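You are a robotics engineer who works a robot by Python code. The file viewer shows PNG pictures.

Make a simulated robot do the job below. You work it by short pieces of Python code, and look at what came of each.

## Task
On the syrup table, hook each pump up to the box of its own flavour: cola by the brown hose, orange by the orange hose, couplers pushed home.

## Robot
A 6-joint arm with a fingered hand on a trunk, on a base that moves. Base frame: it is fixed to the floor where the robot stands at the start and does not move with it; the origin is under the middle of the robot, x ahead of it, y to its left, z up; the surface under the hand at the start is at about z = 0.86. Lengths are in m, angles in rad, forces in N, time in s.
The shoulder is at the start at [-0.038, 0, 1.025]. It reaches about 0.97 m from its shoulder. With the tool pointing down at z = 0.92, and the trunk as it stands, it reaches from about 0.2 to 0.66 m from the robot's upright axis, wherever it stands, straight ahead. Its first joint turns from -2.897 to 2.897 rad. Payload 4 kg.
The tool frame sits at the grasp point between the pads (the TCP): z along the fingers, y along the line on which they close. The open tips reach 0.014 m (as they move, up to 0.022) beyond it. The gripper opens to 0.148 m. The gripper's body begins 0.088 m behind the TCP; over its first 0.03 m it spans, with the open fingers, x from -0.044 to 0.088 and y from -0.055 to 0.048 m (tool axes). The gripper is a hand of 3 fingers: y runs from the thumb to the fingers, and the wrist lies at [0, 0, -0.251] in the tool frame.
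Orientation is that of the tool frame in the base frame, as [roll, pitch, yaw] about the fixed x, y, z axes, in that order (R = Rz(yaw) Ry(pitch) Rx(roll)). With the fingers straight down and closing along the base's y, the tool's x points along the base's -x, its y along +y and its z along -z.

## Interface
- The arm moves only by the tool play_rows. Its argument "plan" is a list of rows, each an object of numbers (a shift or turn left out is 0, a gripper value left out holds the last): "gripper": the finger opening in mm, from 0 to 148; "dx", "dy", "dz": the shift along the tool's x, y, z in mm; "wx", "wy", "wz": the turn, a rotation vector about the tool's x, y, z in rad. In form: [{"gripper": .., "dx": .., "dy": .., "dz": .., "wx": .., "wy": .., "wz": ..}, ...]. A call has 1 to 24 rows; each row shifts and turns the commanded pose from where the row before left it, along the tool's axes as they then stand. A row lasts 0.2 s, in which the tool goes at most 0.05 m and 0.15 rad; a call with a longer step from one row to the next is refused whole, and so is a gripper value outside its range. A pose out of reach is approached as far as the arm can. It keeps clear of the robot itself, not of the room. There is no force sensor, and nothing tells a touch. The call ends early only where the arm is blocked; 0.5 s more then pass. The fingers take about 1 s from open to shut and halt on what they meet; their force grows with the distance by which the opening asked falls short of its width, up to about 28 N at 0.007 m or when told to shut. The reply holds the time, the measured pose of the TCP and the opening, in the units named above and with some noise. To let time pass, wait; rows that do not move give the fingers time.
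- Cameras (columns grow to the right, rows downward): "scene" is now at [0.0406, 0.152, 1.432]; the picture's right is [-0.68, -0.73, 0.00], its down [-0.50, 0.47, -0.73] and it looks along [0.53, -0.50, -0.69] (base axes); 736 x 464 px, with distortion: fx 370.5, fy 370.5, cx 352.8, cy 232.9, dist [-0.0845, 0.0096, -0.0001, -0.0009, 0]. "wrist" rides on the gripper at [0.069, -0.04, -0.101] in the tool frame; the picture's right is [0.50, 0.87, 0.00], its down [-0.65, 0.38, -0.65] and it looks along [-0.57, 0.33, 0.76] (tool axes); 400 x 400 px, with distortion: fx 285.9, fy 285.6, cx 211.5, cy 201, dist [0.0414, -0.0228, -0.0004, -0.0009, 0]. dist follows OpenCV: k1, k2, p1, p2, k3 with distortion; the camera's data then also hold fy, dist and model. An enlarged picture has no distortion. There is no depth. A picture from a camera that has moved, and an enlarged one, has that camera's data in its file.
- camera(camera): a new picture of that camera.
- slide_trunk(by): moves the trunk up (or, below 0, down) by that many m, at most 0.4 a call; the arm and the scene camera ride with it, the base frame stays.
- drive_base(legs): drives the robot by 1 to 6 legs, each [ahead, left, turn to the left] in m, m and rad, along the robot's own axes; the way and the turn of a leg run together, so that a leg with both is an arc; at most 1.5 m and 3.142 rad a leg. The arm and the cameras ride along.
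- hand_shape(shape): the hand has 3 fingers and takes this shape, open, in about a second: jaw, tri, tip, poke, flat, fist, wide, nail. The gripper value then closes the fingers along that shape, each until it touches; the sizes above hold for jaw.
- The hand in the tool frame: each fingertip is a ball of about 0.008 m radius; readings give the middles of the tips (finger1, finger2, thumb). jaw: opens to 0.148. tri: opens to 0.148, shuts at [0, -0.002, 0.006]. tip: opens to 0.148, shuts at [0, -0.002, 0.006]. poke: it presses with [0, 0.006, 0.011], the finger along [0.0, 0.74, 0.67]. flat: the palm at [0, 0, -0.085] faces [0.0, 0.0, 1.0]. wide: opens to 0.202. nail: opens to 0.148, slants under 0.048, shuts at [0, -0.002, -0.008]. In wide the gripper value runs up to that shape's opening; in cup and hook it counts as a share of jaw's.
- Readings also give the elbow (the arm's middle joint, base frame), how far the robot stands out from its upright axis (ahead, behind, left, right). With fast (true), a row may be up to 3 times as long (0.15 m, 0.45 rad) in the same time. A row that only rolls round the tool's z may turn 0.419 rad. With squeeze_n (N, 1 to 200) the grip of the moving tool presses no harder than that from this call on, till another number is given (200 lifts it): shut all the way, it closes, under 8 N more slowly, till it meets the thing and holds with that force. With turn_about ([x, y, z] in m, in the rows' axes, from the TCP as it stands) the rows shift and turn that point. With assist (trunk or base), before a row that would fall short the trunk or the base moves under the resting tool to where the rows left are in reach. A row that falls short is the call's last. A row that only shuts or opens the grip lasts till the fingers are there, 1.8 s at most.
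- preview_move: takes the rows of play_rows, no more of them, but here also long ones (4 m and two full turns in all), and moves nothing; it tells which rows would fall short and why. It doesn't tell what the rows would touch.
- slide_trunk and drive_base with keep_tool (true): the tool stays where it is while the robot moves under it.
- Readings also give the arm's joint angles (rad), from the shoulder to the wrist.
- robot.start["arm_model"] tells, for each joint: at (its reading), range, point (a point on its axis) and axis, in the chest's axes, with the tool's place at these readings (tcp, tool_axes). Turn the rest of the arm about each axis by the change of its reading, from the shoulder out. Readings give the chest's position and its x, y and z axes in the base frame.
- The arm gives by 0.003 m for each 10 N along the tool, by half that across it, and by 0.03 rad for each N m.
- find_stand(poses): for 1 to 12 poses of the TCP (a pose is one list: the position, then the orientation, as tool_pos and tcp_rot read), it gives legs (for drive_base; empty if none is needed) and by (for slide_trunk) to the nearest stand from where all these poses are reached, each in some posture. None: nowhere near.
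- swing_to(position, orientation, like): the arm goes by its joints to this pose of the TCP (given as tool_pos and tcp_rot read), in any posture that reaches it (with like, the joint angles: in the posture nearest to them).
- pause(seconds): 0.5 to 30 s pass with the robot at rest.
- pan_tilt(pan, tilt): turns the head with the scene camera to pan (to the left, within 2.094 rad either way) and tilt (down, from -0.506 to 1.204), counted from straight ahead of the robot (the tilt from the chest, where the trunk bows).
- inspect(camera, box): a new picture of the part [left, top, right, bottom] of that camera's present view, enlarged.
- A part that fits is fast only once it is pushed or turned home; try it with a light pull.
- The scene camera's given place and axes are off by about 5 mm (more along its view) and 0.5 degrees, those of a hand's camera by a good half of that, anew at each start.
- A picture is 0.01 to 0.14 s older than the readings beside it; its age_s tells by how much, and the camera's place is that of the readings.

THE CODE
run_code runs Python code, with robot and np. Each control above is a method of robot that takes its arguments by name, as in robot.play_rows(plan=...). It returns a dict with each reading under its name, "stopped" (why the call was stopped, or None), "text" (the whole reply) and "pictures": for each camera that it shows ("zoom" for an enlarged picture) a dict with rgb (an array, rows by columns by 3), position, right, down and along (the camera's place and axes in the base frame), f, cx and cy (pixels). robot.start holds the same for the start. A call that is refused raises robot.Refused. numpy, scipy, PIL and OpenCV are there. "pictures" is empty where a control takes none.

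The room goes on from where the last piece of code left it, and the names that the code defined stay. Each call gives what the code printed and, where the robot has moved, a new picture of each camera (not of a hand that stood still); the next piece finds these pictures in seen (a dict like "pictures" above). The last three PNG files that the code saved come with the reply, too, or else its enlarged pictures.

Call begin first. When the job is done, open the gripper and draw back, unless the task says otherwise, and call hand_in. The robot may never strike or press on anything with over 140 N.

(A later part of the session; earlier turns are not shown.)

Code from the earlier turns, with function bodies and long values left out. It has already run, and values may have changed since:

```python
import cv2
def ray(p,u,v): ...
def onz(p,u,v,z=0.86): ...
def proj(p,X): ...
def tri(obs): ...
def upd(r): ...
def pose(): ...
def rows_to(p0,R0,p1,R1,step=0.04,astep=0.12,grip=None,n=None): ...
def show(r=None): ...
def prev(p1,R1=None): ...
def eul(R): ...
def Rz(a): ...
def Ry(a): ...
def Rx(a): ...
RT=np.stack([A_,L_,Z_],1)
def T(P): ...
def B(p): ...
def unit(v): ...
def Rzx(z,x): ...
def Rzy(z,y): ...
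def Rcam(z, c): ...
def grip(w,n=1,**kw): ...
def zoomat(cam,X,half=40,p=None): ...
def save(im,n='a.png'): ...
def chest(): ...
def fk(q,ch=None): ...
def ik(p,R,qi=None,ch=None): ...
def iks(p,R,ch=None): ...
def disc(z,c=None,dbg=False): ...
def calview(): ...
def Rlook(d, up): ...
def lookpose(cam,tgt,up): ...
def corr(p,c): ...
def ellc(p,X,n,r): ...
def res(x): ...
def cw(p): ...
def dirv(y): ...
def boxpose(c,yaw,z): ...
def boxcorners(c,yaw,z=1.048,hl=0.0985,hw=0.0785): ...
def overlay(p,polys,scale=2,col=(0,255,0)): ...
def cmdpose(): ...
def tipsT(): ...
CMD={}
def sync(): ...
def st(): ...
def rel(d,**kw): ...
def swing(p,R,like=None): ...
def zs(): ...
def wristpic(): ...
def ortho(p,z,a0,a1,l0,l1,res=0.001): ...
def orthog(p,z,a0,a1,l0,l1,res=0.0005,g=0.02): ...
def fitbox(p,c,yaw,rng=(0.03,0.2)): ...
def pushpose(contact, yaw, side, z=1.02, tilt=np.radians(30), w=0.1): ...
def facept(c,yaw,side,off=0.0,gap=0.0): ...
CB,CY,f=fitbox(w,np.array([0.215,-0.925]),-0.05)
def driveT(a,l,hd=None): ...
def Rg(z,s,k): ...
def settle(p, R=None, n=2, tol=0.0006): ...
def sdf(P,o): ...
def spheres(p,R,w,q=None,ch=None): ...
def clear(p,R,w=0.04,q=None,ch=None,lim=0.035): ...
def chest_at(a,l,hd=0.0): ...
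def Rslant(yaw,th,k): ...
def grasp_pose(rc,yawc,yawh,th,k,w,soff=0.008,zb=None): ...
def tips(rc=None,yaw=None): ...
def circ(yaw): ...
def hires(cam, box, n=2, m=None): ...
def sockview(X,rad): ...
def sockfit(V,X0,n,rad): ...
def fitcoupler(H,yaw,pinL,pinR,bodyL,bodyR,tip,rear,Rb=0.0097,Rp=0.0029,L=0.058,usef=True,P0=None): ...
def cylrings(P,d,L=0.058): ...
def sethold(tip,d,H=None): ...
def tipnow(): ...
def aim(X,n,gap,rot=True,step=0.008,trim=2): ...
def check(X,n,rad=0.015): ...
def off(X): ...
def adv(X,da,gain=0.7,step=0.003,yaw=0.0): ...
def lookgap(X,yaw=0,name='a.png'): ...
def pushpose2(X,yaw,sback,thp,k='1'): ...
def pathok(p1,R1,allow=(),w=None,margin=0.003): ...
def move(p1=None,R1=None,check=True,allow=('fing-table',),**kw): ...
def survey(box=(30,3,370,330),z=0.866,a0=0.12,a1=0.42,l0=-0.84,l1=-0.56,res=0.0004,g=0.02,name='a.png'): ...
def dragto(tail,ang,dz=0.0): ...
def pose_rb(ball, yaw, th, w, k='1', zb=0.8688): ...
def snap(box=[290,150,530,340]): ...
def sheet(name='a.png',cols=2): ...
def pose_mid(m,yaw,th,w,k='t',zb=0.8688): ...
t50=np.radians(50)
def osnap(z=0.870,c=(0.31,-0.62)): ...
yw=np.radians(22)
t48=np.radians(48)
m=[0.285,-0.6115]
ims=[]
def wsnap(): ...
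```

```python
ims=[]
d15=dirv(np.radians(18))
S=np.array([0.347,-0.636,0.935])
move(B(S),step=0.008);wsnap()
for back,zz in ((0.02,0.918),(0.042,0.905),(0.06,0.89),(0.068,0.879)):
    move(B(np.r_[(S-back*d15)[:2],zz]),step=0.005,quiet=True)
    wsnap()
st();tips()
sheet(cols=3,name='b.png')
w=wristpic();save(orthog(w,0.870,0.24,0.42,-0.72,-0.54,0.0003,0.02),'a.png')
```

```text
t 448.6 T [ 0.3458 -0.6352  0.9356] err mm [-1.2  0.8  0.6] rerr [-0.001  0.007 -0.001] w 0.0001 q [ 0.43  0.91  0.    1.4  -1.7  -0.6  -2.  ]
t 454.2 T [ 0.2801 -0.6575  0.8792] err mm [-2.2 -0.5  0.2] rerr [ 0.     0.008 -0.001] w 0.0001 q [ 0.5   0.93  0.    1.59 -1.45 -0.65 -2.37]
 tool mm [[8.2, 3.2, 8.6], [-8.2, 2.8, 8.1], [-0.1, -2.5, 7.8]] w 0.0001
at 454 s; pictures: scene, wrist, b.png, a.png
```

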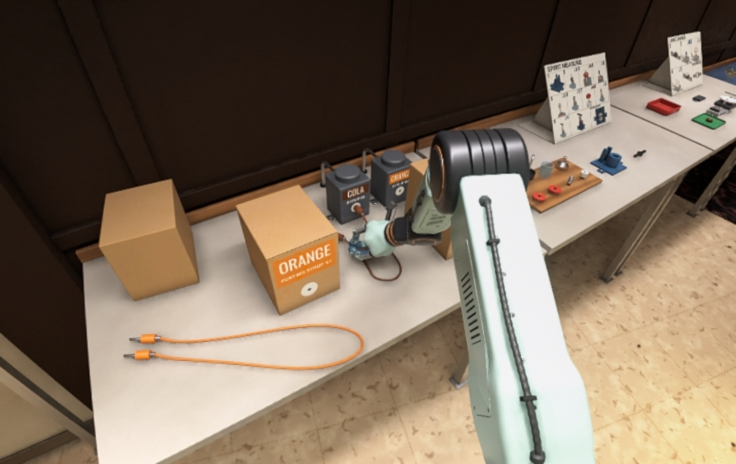

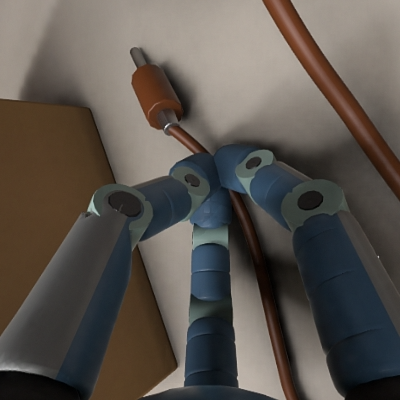

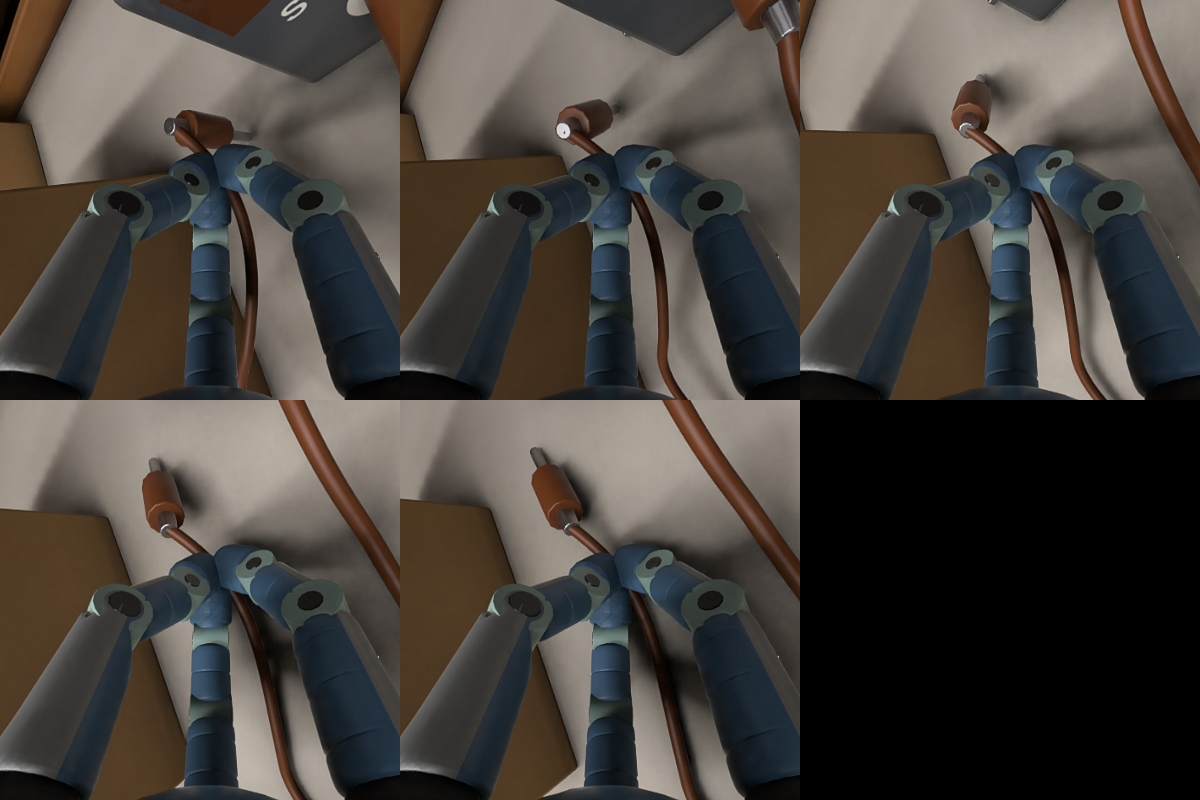

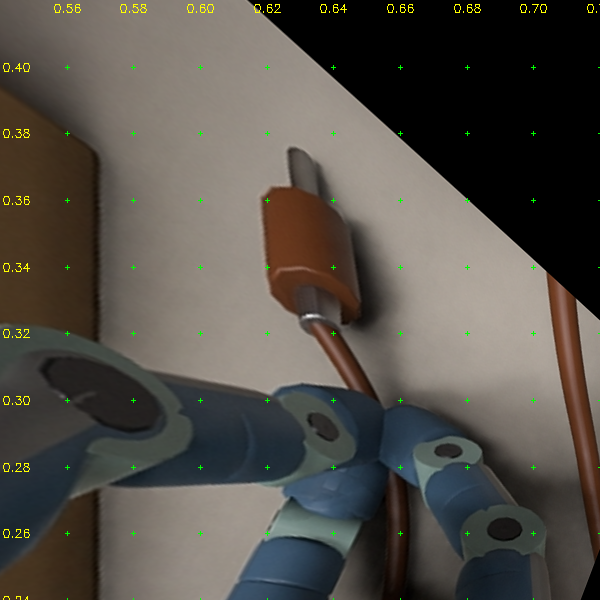

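```python
ims=[]
rel([0,0,0.004],step=0.004)
grip(16);upd(robot.pause(seconds=0.5));osnap(c=(0.33,-0.63))
rel([0,0,0.003],step=0.004)
grip(32);upd(robot.pause(seconds=1));osnap(c=(0.33,-0.63));print(tipsT())
ims.append(cv2.resize(wristpic()['rgb'],ims[0].shape[1::-1]))
sheet(cols=3)
```

```text
t 454.9 T [ 0.2816 -0.6564  0.8829] err mm [-0.8  0.6 -0.1] rerr [ 0.     0.007 -0.001] w 0.0001 q [ 0.51  0.92  0.    1.59 -1.46 -0.65 -2.35]
t 457.0 T [ 0.281  -0.6576  0.8851] err mm [-1.4 -0.6 -0.9] rerr [-0.001  0.007 -0.001] w 0.0163 q [ 0.51  0.92  0.    1.59 -1.47 -0.65 -2.35]
[[ 0.2846 -0.6781  0.8725]
 [ 0.27   -0.6403  0.8719]
 [ 0.3003 -0.6495  0.8989]]
at 459 s; pictures: scene, wrist, a.png
```

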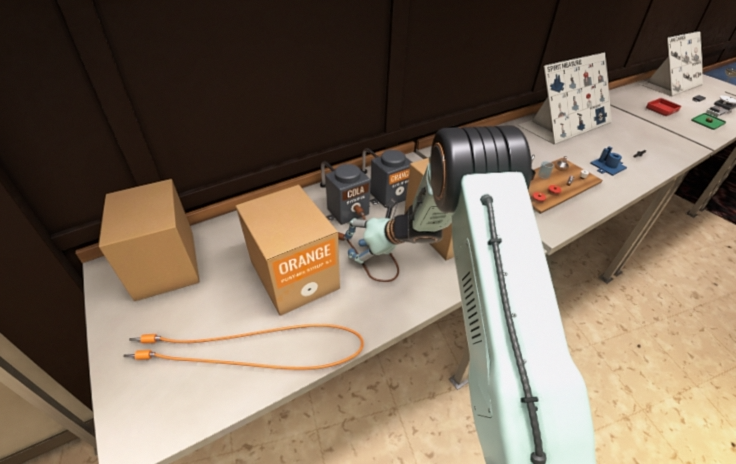

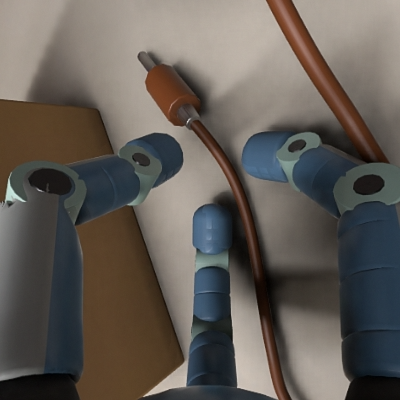

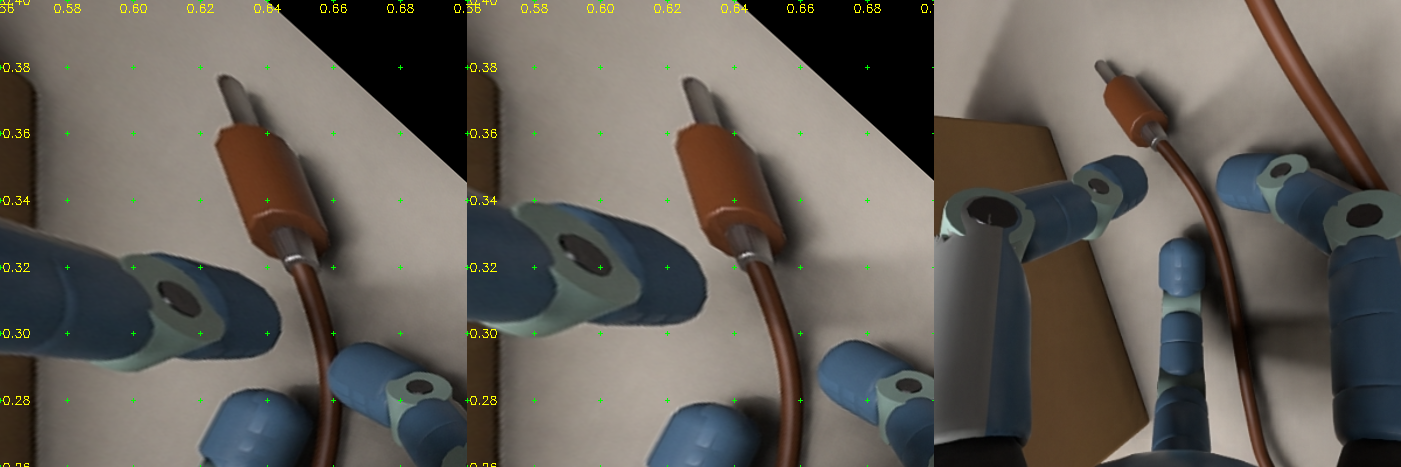

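```python
Ha=cw(hires('wrist',[110,30,230,150],2));save(Ha['rgb'],'a.png')
rel([0.012,0.004,0.004],step=0.004)
Hb=cw(hires('wrist',[120,40,240,160],2));save(Hb['rgb'],'b.png')
Sb=zoomat('scene',B([0.34,-0.64,0.875]),38);save(Sb['rgb'],'c.png')
```

```text
t 460.1 T [ 0.2929 -0.6527  0.8902] err mm [-1.4  0.3  0.2] rerr [ 0.     0.007 -0.001] w 0.0315 q [ 0.49  0.92  0.    1.56 -1.49 -0.64 -2.3 ]
at 460 s; pictures: scene, wrist, a.png, b.png, c.png
```

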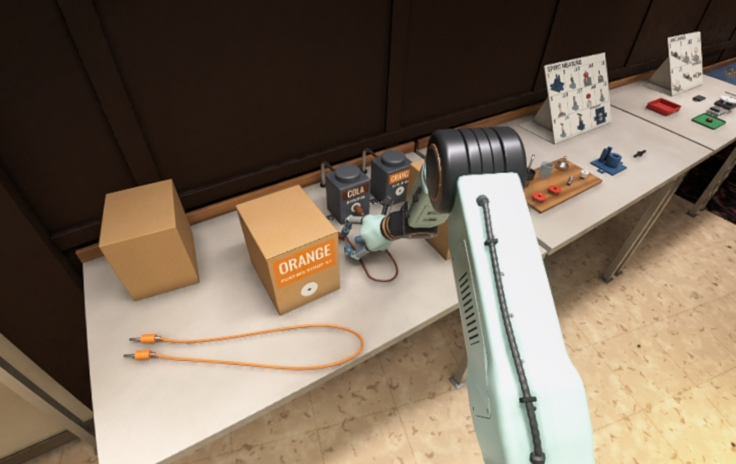

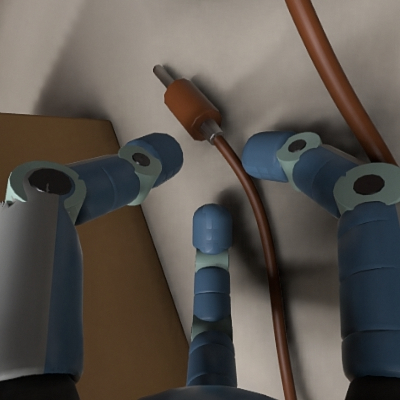

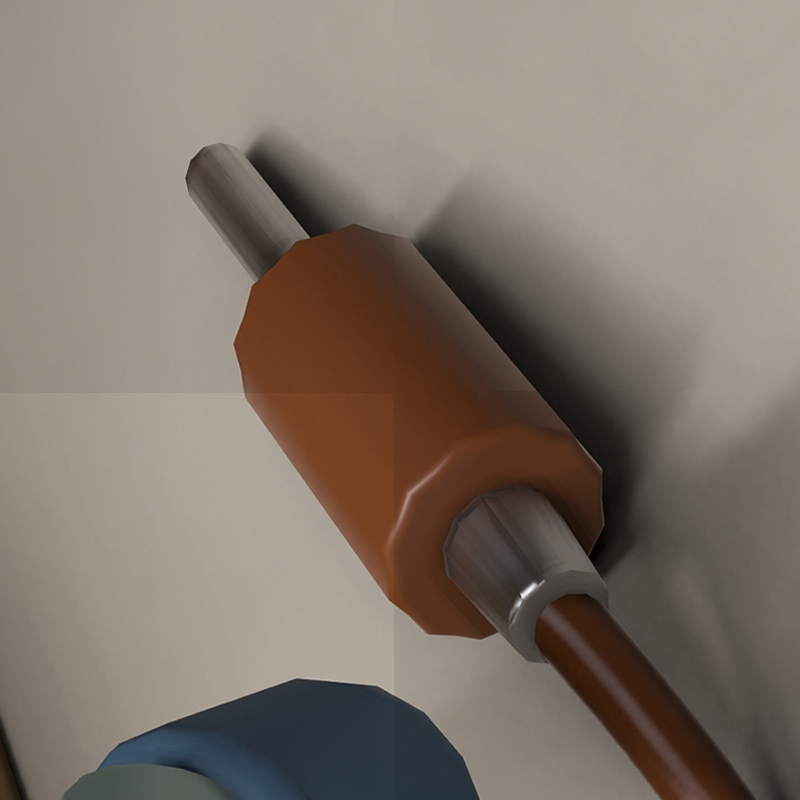

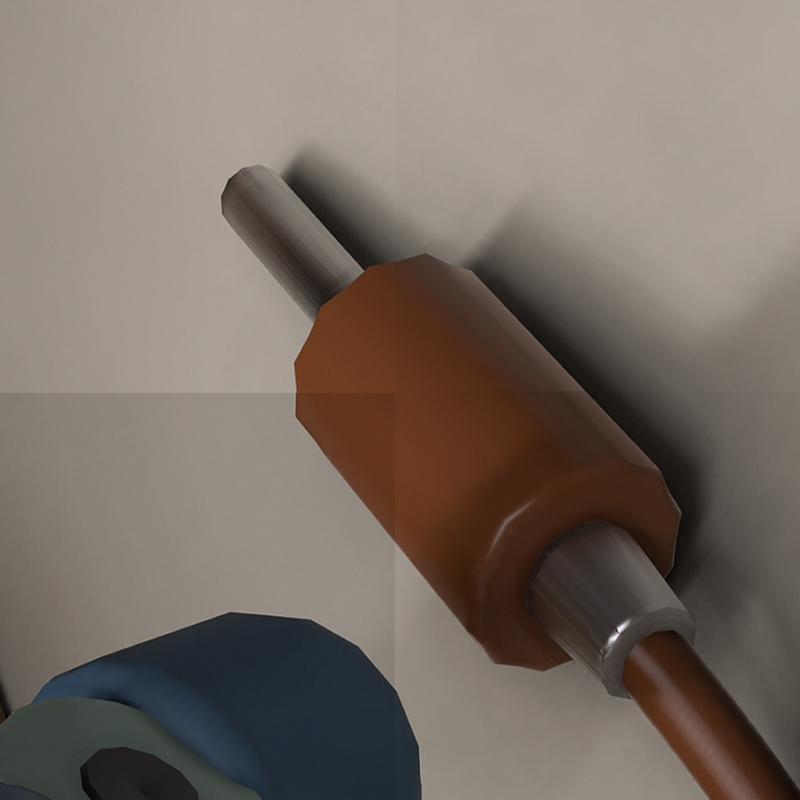

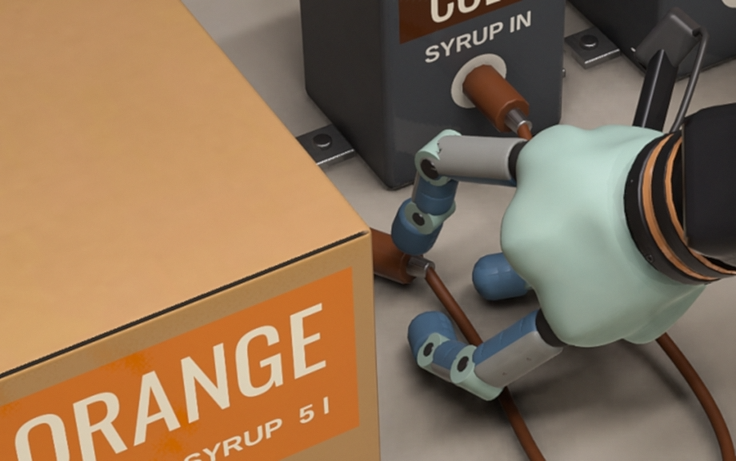

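```python
Pb,db=fitcoupler(Hb,0.3,[(222,210),(268,265),(315,322)],[(275,172),(320,222),(366,270)],[(296,416),(395,542),(480,645)],[(470,270),(565,368),(660,470)],(243,183),(576,565),Rb=0.0095,Rp=0.00287,usef=False,P0=B([0.33,-0.645,0.875]))
Pa,da=fitcoupler(Ha,0.3,[(187,190),(220,233),(254,279)],[(240,150),(275,194),(310,238)],[(245,392),(320,500),(392,600)],[(412,239),(495,337),(575,437)],(207,162),(497,533),Rb=0.0095,Rp=0.00287,usef=False,P0=B([0.33,-0.645,0.875]))
save(overlay(Hb,cylrings(Pb,db),1))
```

```text
rear [ 0.3261 -0.6518  0.8761] tip [ 0.3781 -0.6271  0.869 ] yaw,pitch [ 0.4434 -0.1239] radii [ 2.8987  9.2711 15.5   ] res [-0.7 -0.1  0.9 -0.7 -0.6  1.3 -0.3  0.3 -0.1 -0.3  0.1 -0.1 -0.2 -0.
 -0.2 -0.1  0.1 -0.   0.1 -0.6  0. ]
rear [ 0.3267 -0.6475  0.8745] tip [ 0.3793 -0.6245  0.8665] yaw,pitch [ 0.4124 -0.1382] radii [ 2.9584  9.413  15.5   ] res [ 0.1 -0.2  0.3  0.   0.   0.  -0.4  0.1 -0.   0.2  0.3 -0.5  0.   0.
  0.  -0.2  0.  -0.1  0.4 -0.2  0. ]
at 460 s; pictures: a.png
```

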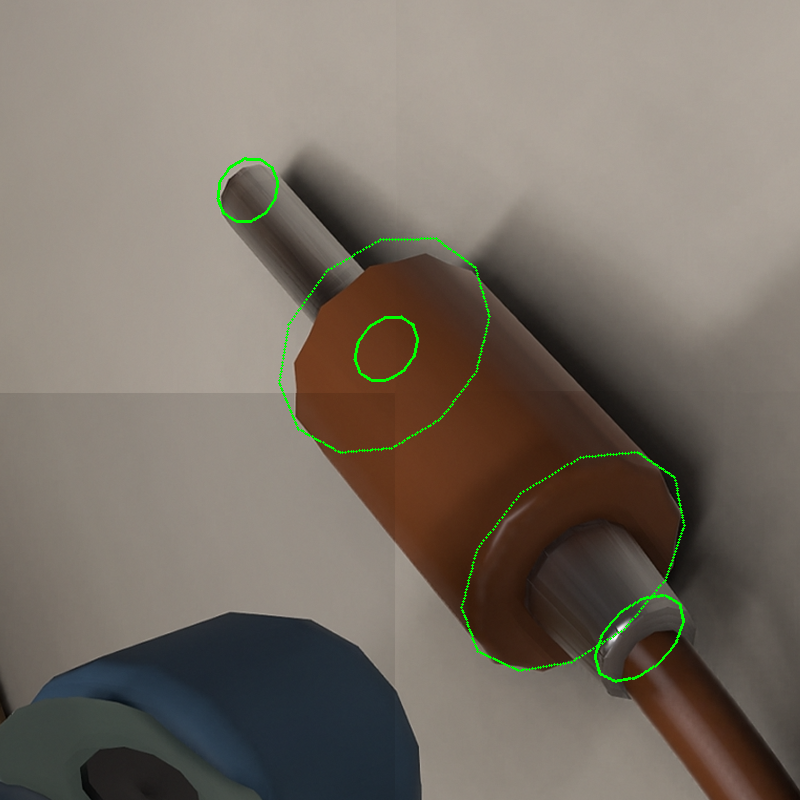

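```python
ims=[]
rc=np.array([0.327,-0.650]);yc=0.43;t55=np.radians(55)
grip(34,squeeze_n=6)
p,R=grasp_pose(rc,yc,0.41,t55,'t',0.034,soff=0.011,zb=0.893)
move(p-RT@dirv(yc)*0.02,R,step=0.006,astep=0.04)
p,R=grasp_pose(rc,yc,0.41,t55,'t',0.034,soff=0.011,zb=0.886)
move(p,R,step=0.006);settle(p);tips(rc,yc)
ims.append(zoomat('wrist',pose()[0],100)['rgb'])
rel([0,0,-0.0175],step=0.004);tips(rc,yc)
ims.append(zoomat('wrist',pose()[0],100)['rgb'])
sheet()
```

```text
t 462.0 T [ 0.3207 -0.6513  0.906 ] err mm [-0.2  1.5 -0.7] rerr [ 0.    -0.001 -0.003] w 0.0332 q [ 0.5   0.97  0.    1.48 -1.42 -0.74 -2.36]
t 463.3 T [ 0.3378 -0.6439  0.9012] err mm [-1.3  0.6  1.5] rerr [ 0.    -0.001 -0.003] w 0.0336 q [ 0.47  1.    0.    1.42 -1.42 -0.71 -2.33]
t 464.3 T [ 0.3404 -0.6446  0.8985] err mm [ 0.  -0.7 -0.7] rerr [ 0.    -0.001 -0.004] w 0.0335 q [ 0.47  1.01  0.    1.41 -1.42 -0.71 -2.33]
 s,e,h mm [[12.1, -22.8, 12.4], [12.0, 20.9, 13.7], [34.1, -0.6, 44.5]] w 0.0335
t 465.6 T [ 0.34   -0.6429  0.8811] err mm [-0.4  0.9 -0.6] rerr [ 0.    -0.001 -0.003] w 0.0335 q [ 0.47  1.04  0.    1.4  -1.4  -0.72 -2.35]
 s,e,h mm [[11.6, -20.4, -4.4], [12.3, 22.6, -3.7], [34.3, 1.1, 27.1]] w 0.0335
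at 466 s; pictures: scene, wrist, a.png
```

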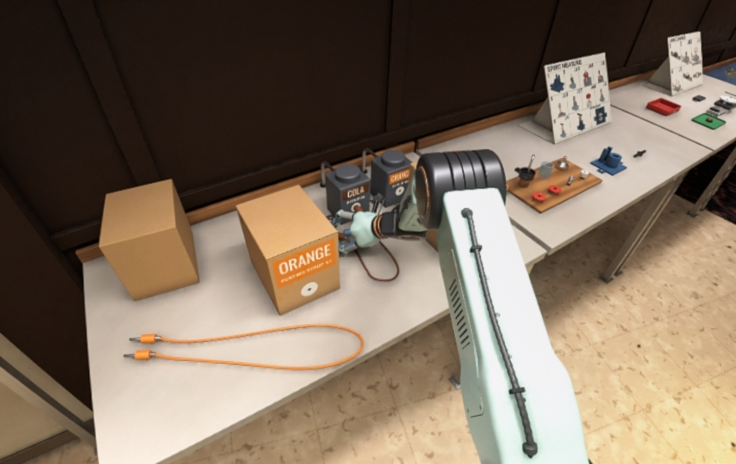

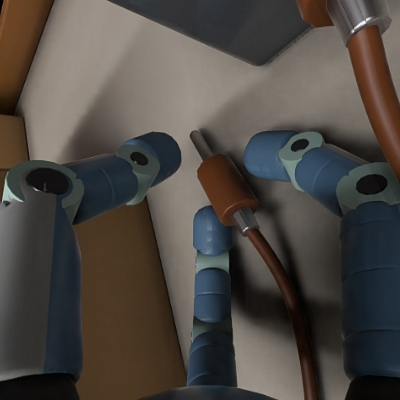

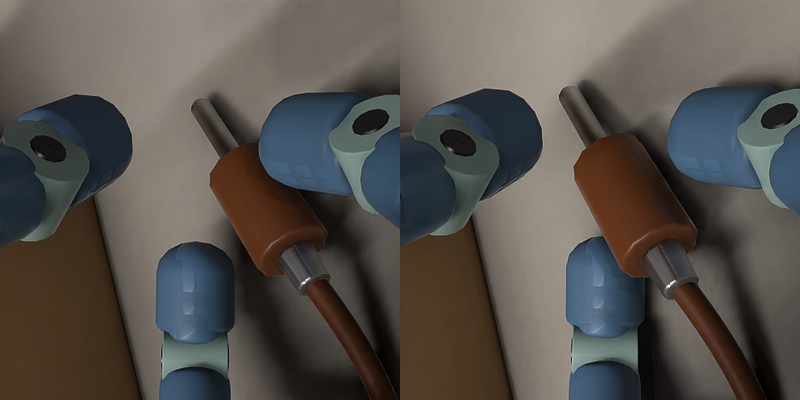

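```python
ims=[]
rel(-0.002*dirv(yc)+[0,0,-0.0035],step=0.002);tips(rc,yc)
grip(0,squeeze_n=6);upd(robot.pause(seconds=0.8));st();tips(rc,yc);circ(yc)
ims.append(zoomat('wrist',pose()[0],100)['rgb'])
rel([0,0,0.02],step=0.004);tips(rc,yc);tips();circ(yc)
upd(robot.pause(seconds=1));tips();circ(yc)
ims.append(zoomat('wrist',pose()[0],100)['rgb'])
sheet()
```

```text
t 466.6 T [ 0.3388 -0.6455  0.8808] err mm [ 0.2 -0.9  2.6] rerr [ 0.001 -0.002 -0.002] w 0.0327 q [ 0.47  1.04  0.    1.4  -1.39 -0.72 -2.36]
 s,e,h mm [[11.6, -23.7, -3.0], [10.9, 20.2, -3.4], [32.2, -0.8, 26.9]] w 0.0327
t 468.7 T [ 0.3381 -0.6444  0.8796] err mm [-0.5  0.3  1.4] rerr [ 0.002  0.002 -0.002] w 0.013 q [ 0.47  1.05  0.    1.4  -1.39 -0.72 -2.36]
 s,e,h mm [[12.7, -14.5, -0.9], [13.6, 15.7, -1.5], [24.3, 0.3, 14.6]] w 0.013
 circle R 15.1, axis z 870.9, tips above axis [-0.3 -0.9 15.1]
t 470.2 T [ 0.3375 -0.6445  0.8982] err mm [-1.1  0.1 -0. ] rerr [ 0.002  0.002 -0.002] w 0.0127 q [ 0.47  1.01  0.    1.42 -1.42 -0.72 -2.33]
 s,e,h mm [[12.1, -14.4, 17.7], [13.0, 15.8, 17.1], [23.7, 0.4, 33.2]] w 0.0127
 tool mm [[15.0, 7.0, 5.6], [-15.2, 7.4, 6.2], [-0.1, -12.1, 6.0]] w 0.0127
 circle R 15.1, axis z 889.5, tips above axis [-0.3 -0.9 15.1]
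 tool mm [[15.0, 7.0, 5.6], [-15.2, 7.4, 6.2], [-0.1, -12.1, 6.0]] w 0.0127
 circle R 15.1, axis z 889.5, tips above axis [-0.3 -0.9 15.1]
at 471 s; pictures: scene, wrist, a.png
```

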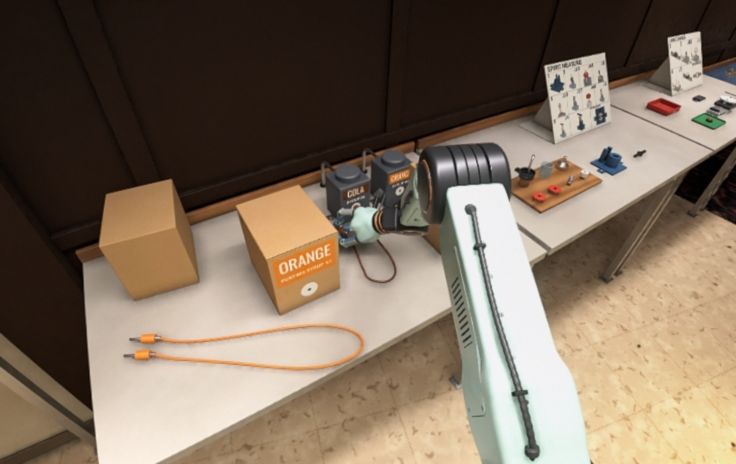

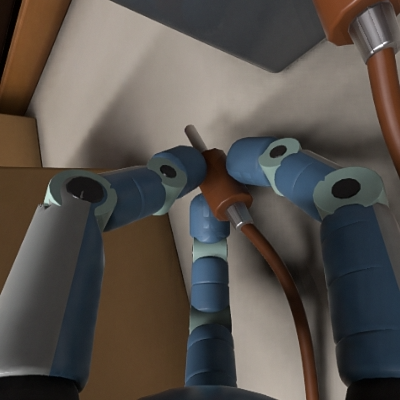

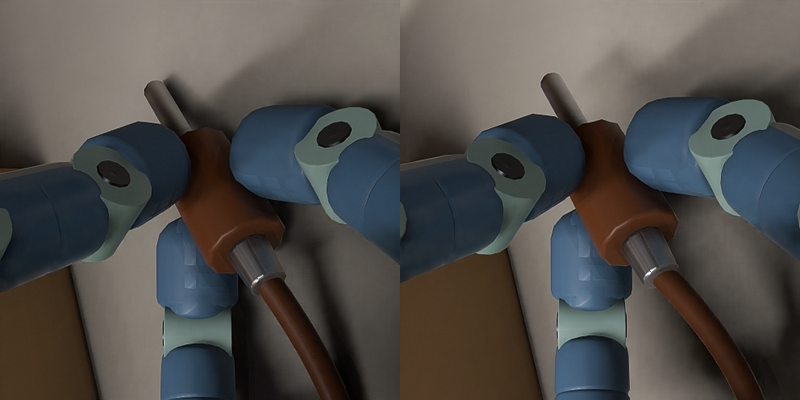

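```python
ims=[]
def wp(p,yaw,th=t55,k='t',step=0.012): 
    move(B(p),Rslant(np.radians(yaw),th,k),step=step,astep=0.06);circ(np.radians(yaw))
wp([0.30,-0.66,0.97],18);snap()
wp([0.27,-0.74,0.975],5);snap()
wp([0.19,-0.745,0.97],5);snap()
wsn=[wristpic()['rgb']]
wp([0.11,-0.765,0.96],5);snap();wsn.append(wristpic()['rgb'])
sheet();save(np.hstack(wsn),'b.png')
```

```text
t 473.1 T [ 0.3003 -0.6586  0.9699] err mm [ 0.3  1.4 -0.1] rerr [ 0.005 -0.001 -0.001] w 0.0126 q [ 0.51  0.79  0.    1.65 -1.35 -0.69 -2.36]
 circle R 15.2, axis z 962.1, tips above axis [-1.2 -1.8 15.2]
t 475.2 T [ 0.269  -0.7394  0.9763] err mm [-1.   0.6  1.3] rerr [ 0.    -0.001 -0.   ] w 0.0126 q [ 0.6   0.75  0.    1.72 -1.18 -0.63 -2.42]
 circle R 15.2, axis z 968.5, tips above axis [-1.1 -1.8 15.2]
t 477.0 T [ 0.1901 -0.7447  0.9711] err mm [0.1 0.3 1.1] rerr [ 0.    -0.002 -0.002] w 0.0126 q [ 0.71  0.67  0.    1.95 -1.13 -0.74 -2.61]
 circle R 15.2, axis z 963.3, tips above axis [-1.1 -1.8 15.2]
t 478.8 T [ 0.1097 -0.7636  0.959 ] err mm [-0.3  1.4 -1. ] rerr [ 0.    -0.002 -0.004] w 0.0126 q [ 0.86  0.65  0.    2.1  -1.18 -0.86 -2.73]
 circle R 15.5, axis z 950.8, tips above axis [-2.4 -1.5 15.5]
at 479 s; pictures: scene, wrist, a.png, b.png
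```

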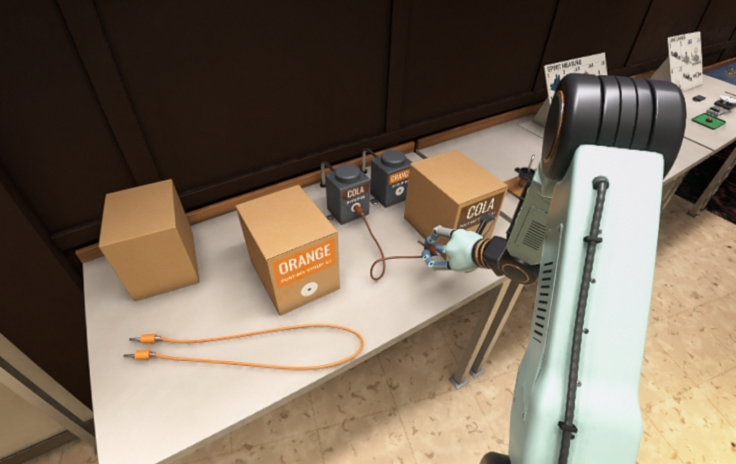

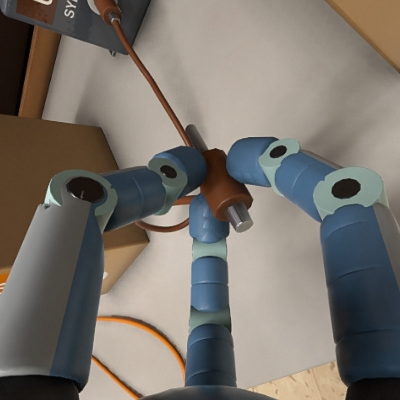

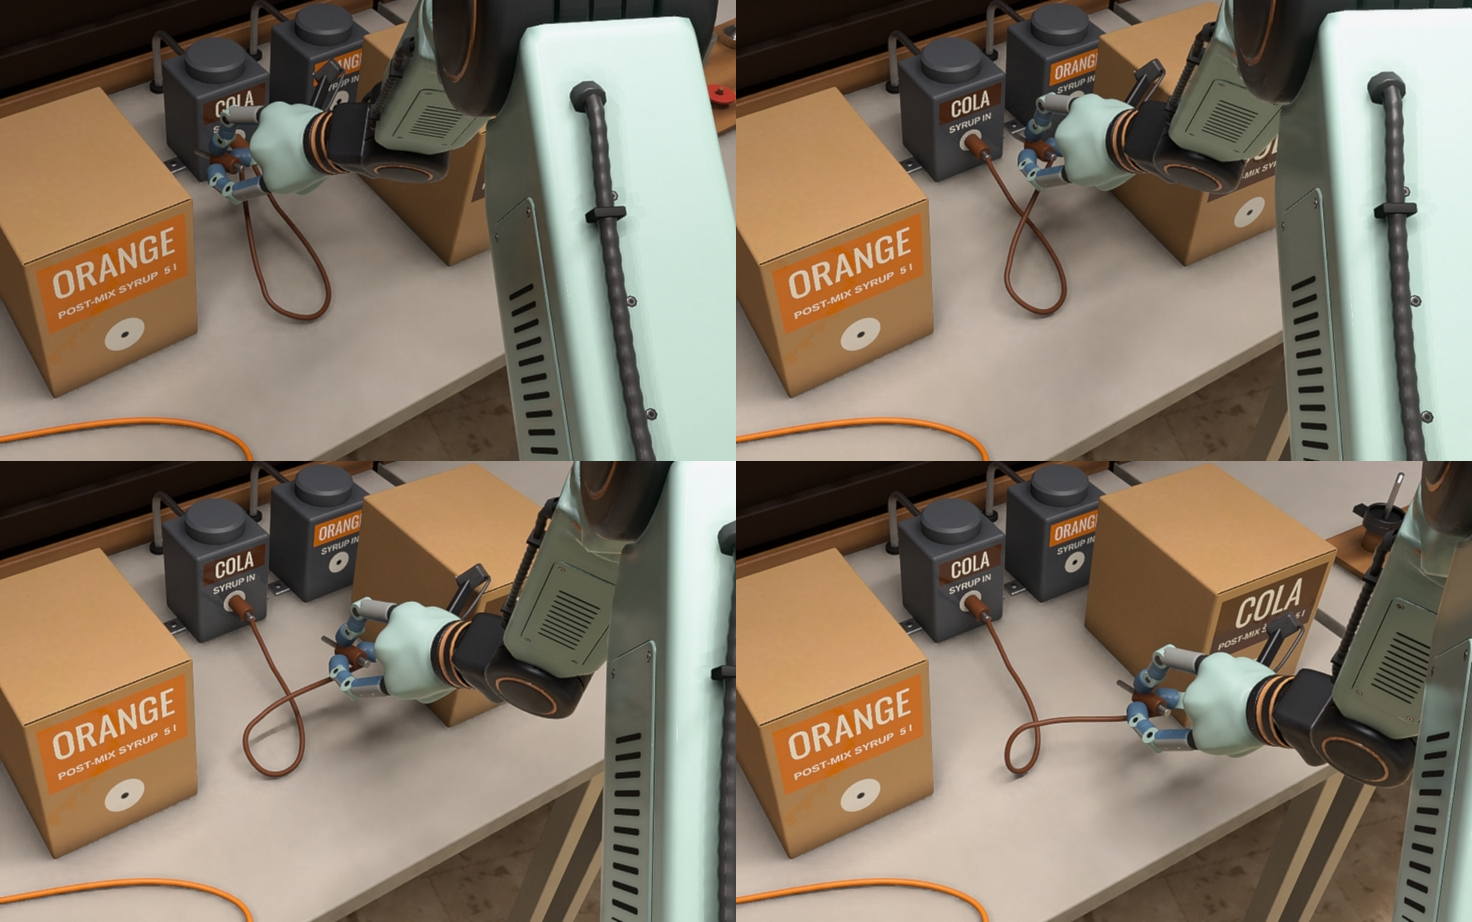

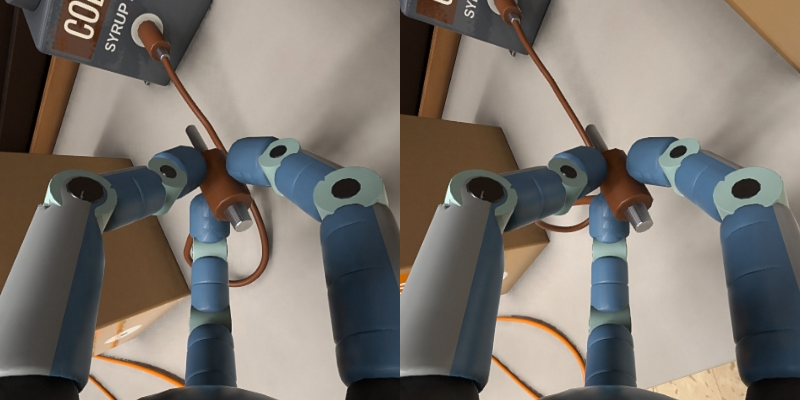

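```python
ims=[]
wp([0.18,-0.72,0.99],8);snap()
wp([0.18,-0.635,0.99],12);snap()
wp([0.09,-0.62,0.99],20);snap()
sheet()
for P_,y in (([0.02,-0.66,0.99],20),([0.02,-0.66,0.99],10),([0.02,-0.80,0.97],10),([0.05,-0.92,0.92],-2)):
    R=Rslant(np.radians(y),t55,'t');q,e=ik(B(P_),R);print(P_,np.round(q,2),round(e,4))
```

```text
t 480.8 T [ 0.1789 -0.7202  0.9902] err mm [-1.1 -0.2  0.2] rerr [ 0.    -0.001 -0.002] w 0.0126 q [ 0.7   0.6   0.    2.01 -1.18 -0.75 -2.59]
 circle R 15.2, axis z 982.3, tips above axis [-1.4 -1.7 15.2]
t 482.8 T [ 0.1791 -0.6345  0.9916] err mm [-0.9  0.5  1.6] rerr [-0.003  0.001  0.001] w 0.0126 q [ 0.56  0.54  0.    2.14 -1.03 -0.75 -2.71]
 circle R 14.6, axis z 984.4, tips above axis [-2.  -2.3 14.6]
t 484.9 T [ 0.0882 -0.6196  0.9898] err mm [-1.8  0.4 -0.2] rerr [-0.004 -0.    -0.003] w 0.0126 q [ 0.71  0.48  0.    2.34 -1.23 -0.9  -2.82]
 circle R 15.1, axis z 982.0, tips above axis [-1.4 -0.3 15.1]
[0.02, -0.66, 0.99] [ 0.94  0.47  0.    2.39 -1.43 -0.98 -2.86] 0.0
[0.02, -0.66, 0.99] [ 0.89  0.44  0.    2.49 -1.17 -0.96 -2.93] 0.0
[0.02, -0.8, 0.97] [ 1.1   0.64  0.    2.11 -1.5  -0.97 -2.7 ] 0.0
[0.05, -0.92, 0.92] [ 1.12  0.87  0.    1.79 -1.4  -0.89 -2.58] 0.0
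at 485 s; pictures: scene, wrist, a.png
```

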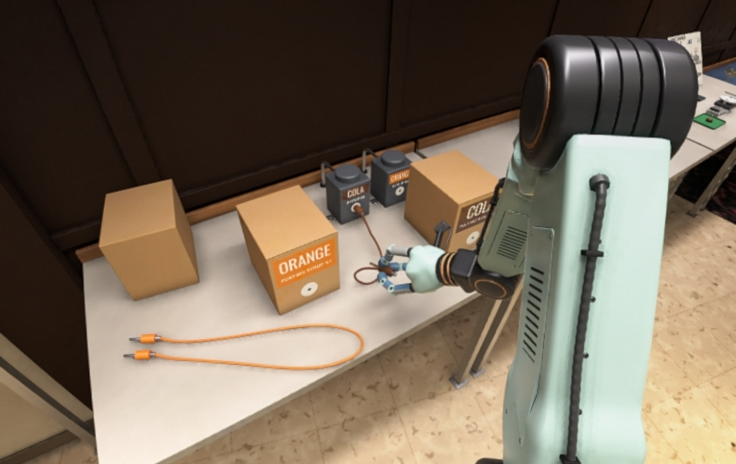

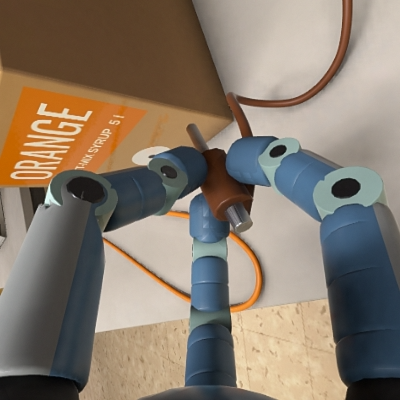

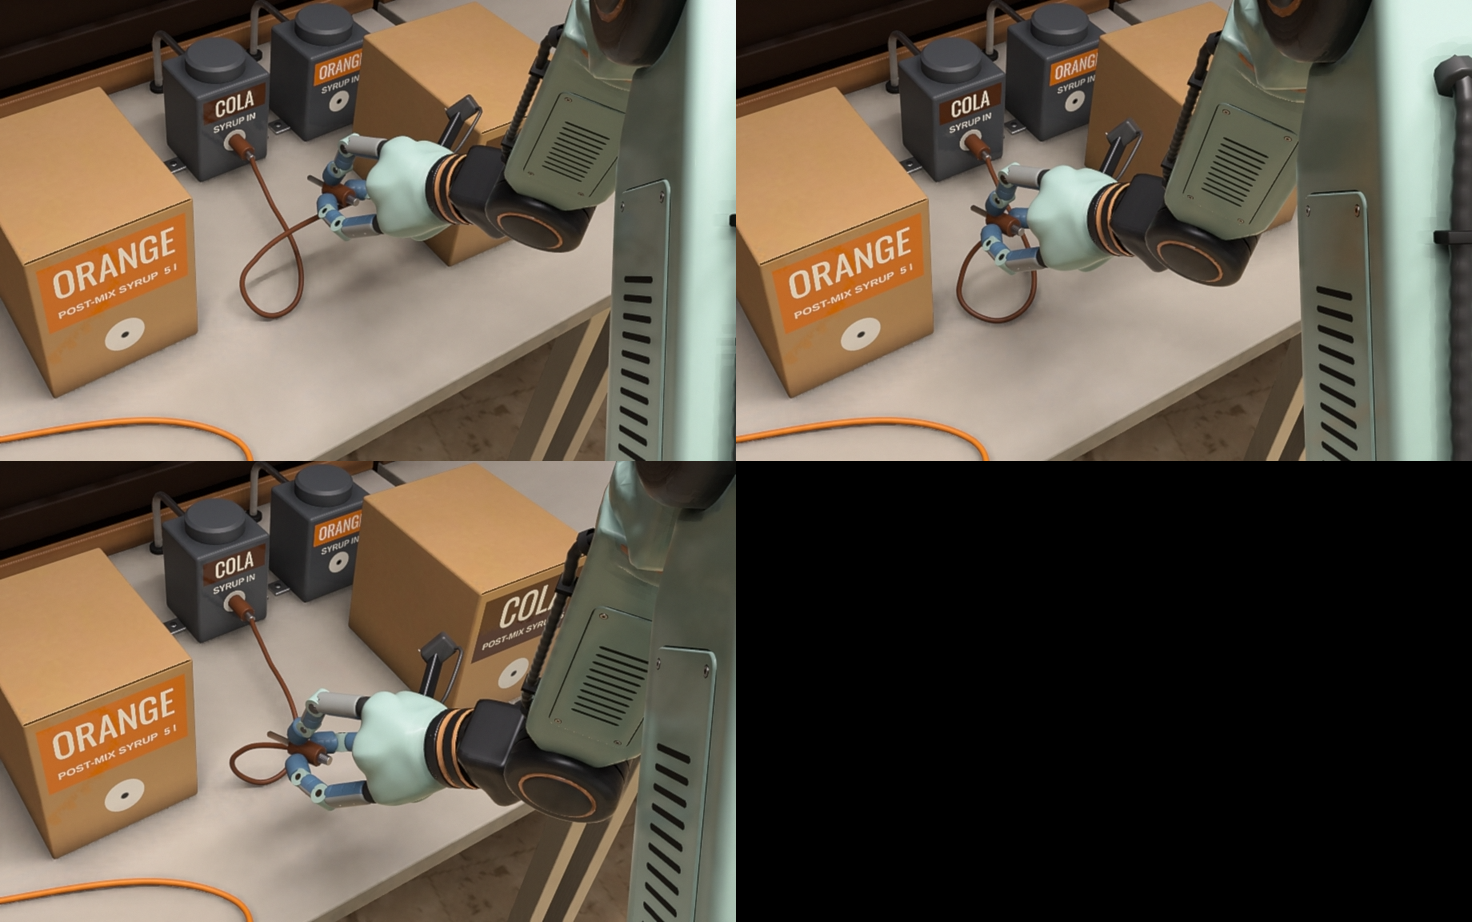

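```python
ims=[]
def both():
    a=robot.inspect(camera='scene',box=[310,190,490,330])['pictures']['zoom']['rgb'];b=wristpic()['rgb']
    ims.append(np.hstack([cv2.resize(a,(int(400*a.shape[1]/a.shape[0]),400)),b]))
wp([0.06,-0.61,1.01],24,step=0.008);both()
wp([0.035,-0.63,1.01],22,step=0.008);both()
sheet(cols=1)
```

```text
t 486.3 T [ 0.0588 -0.6114  1.0101] err mm [-1.2 -1.4  0.1] rerr [-0.003 -0.001  0.001] w 0.0126 q [ 0.77  0.4   0.    2.39 -1.38 -0.94 -2.78]
 circle R 15.1, axis z 1001.6, tips above axis [-0.7  0.5 15.1]
t 487.7 T [ 0.0346 -0.6311  1.0108] err mm [-0.4 -1.1  0.8] rerr [ 0.    -0.003 -0.001] w 0.0126 q [ 0.86  0.4   0.    2.42 -1.42 -0.96 -2.8 ]
 circle R 14.7, axis z 1002.7, tips above axis [-1.2 -0.9 14.7]
at 488 s; pictures: scene, wrist, a.png
```

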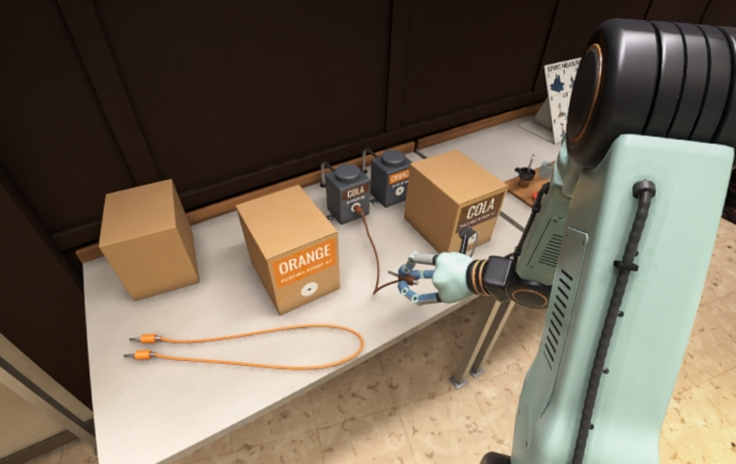

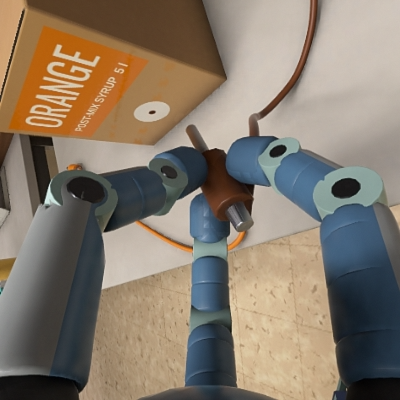

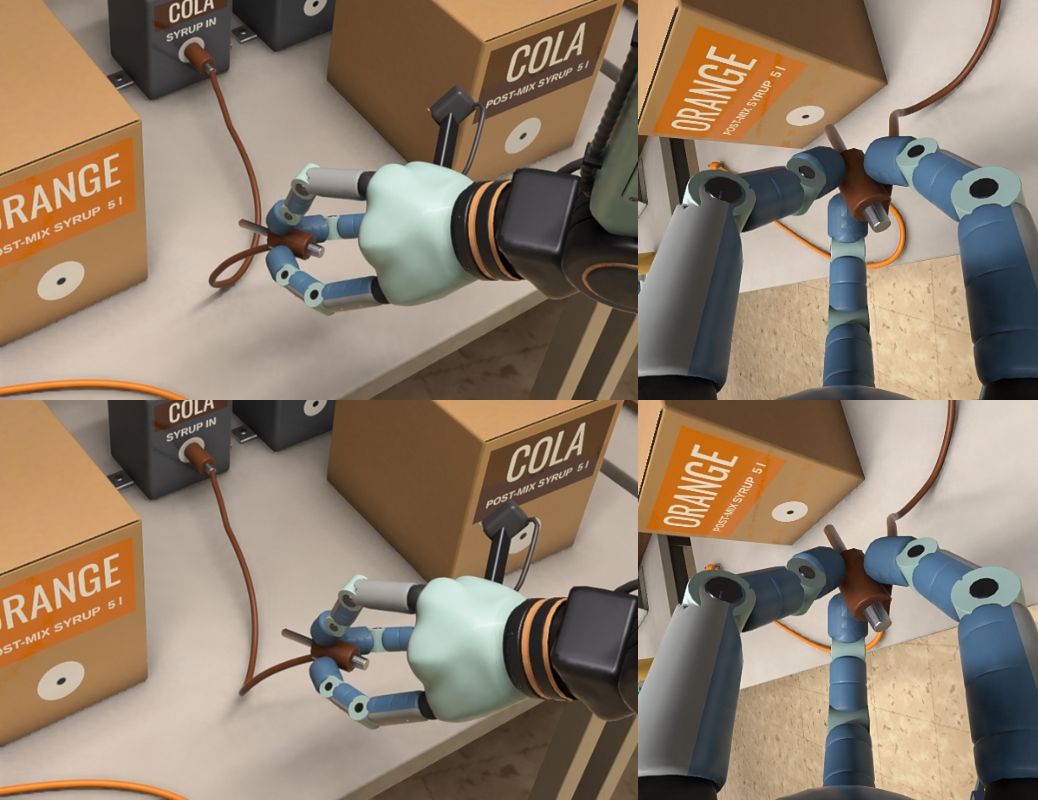

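```python
ims=[]
def both(box=[320,170,540,340]):
    a=robot.inspect(camera='scene',box=box)['pictures']['zoom']['rgb'];b=wristpic()['rgb']
    ims.append(np.hstack([cv2.resize(a,(int(400*a.shape[1]/a.shape[0]),400)),b]))
wp([0.005,-0.71,0.99],16,step=0.01);both()
wp([0.005,-0.81,0.96],8,step=0.01);both()
wp([0.035,-0.905,0.925],-2,step=0.01);both()
sheet(cols=1)
```

```text
t 490.0 T [ 0.0048 -0.7092  0.9895] err mm [-0.2  0.8 -0.5] rerr [-0.005 -0.002  0.002] w 0.0126 q [ 1.04  0.5   0.    2.33 -1.48 -0.99 -2.82]
 circle R 14.7, axis z 981.4, tips above axis [-1.1 -0.9 14.7]
t 492.5 T [ 0.0028 -0.8104  0.9603] err mm [-2.2 -0.4  0.3] rerr [-0.001 -0.003  0.001] w 0.0126 q [ 1.14  0.66  0.    2.13 -1.48 -0.98 -2.75]
 circle R 14.9, axis z 952.0, tips above axis [-1.3 -0.6 14.9]
t 495.4 T [ 0.0353 -0.9056  0.9246] err mm [ 0.3 -0.6 -0.4] rerr [ 0.001  0.001 -0.003] w 0.0126 q [ 1.13  0.82  0.    1.87 -1.38 -0.9  -2.63]
 circle R 14.6, axis z 916.6, tips above axis [-1.6 -1.3 14.6]
at 495 s; pictures: scene, wrist, a.png
```

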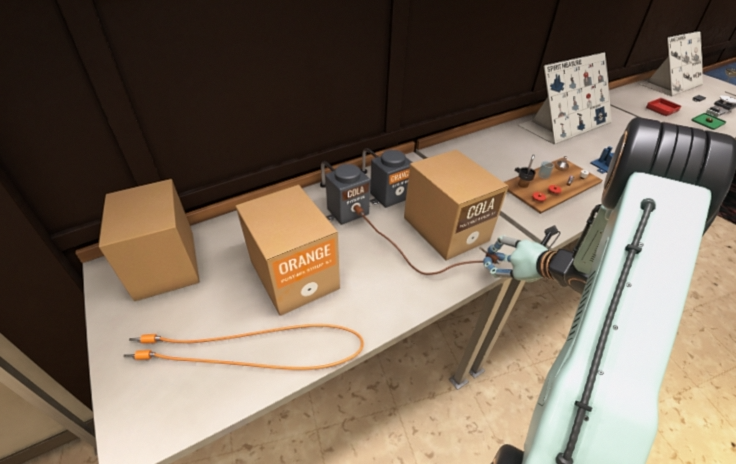

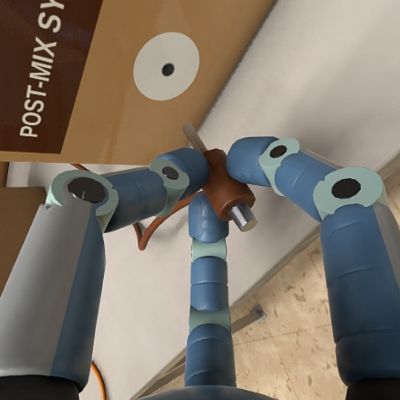

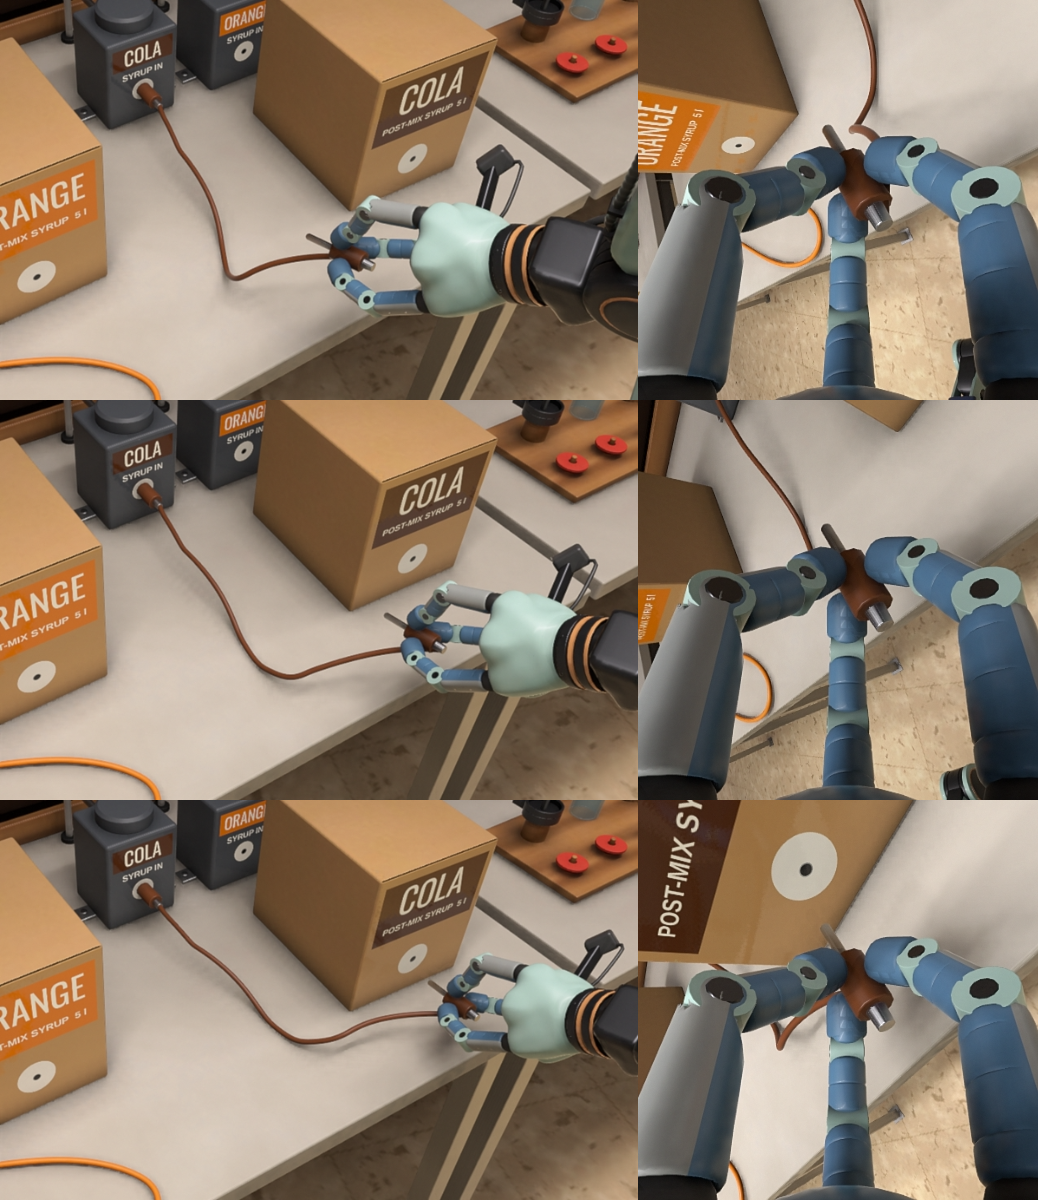

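```python
nb=RT@dirv(CY)
X0=B([CB[0]-0.0985*np.cos(CY),CB[1]-0.0985*np.sin(CY),0.91]);V=[];home=CMD['p'].copy()
for d in ([0,0,0],[0,0.035,0.0],[0,0.03,0.04],[0,-0.015,0.02],[0.01,0,-0.012],[0,0,0]):
    move(home+RT@np.array(d),step=0.012,quiet=True);upd(robot.pause(seconds=0.5));v=sockview(X0,0.0215)
    if v:V.append(v)
XS=sockfit(V,X0,nb,0.0215);tips();circ(0)
H1=cw(hires('wrist',[150,105,280,235],2));save(H1['rgb'],'a.png')
Sz=zoomat('scene',(XS+pose()[0])/2,38);save(cv2.resize(Sz['rgb'],None,fx=2,fy=2,interpolation=cv2.INTER_CUBIC),'b.png')
```

```text
no disc
socket [ 0.1186 -0.9195  0.9108] res mrad [-2.9 -0.8 -0.4 -3.2 -2.2  0.   3.2  3.   1.8  0.5] dia [np.float64(42.3), np.float64(47.0), np.float64(42.2), np.float64(42.1), np.float64(42.4)]
 tool mm [[14.5, 6.7, 6.3], [-14.7, 7.3, 5.9], [0.6, -10.6, 4.9]] w 0.0125
 circle R 14.6, axis z 918.3, tips above axis [-0.4 -0.6 14.6]
at 504 s; pictures: scene, wrist, a.png, b.png
```

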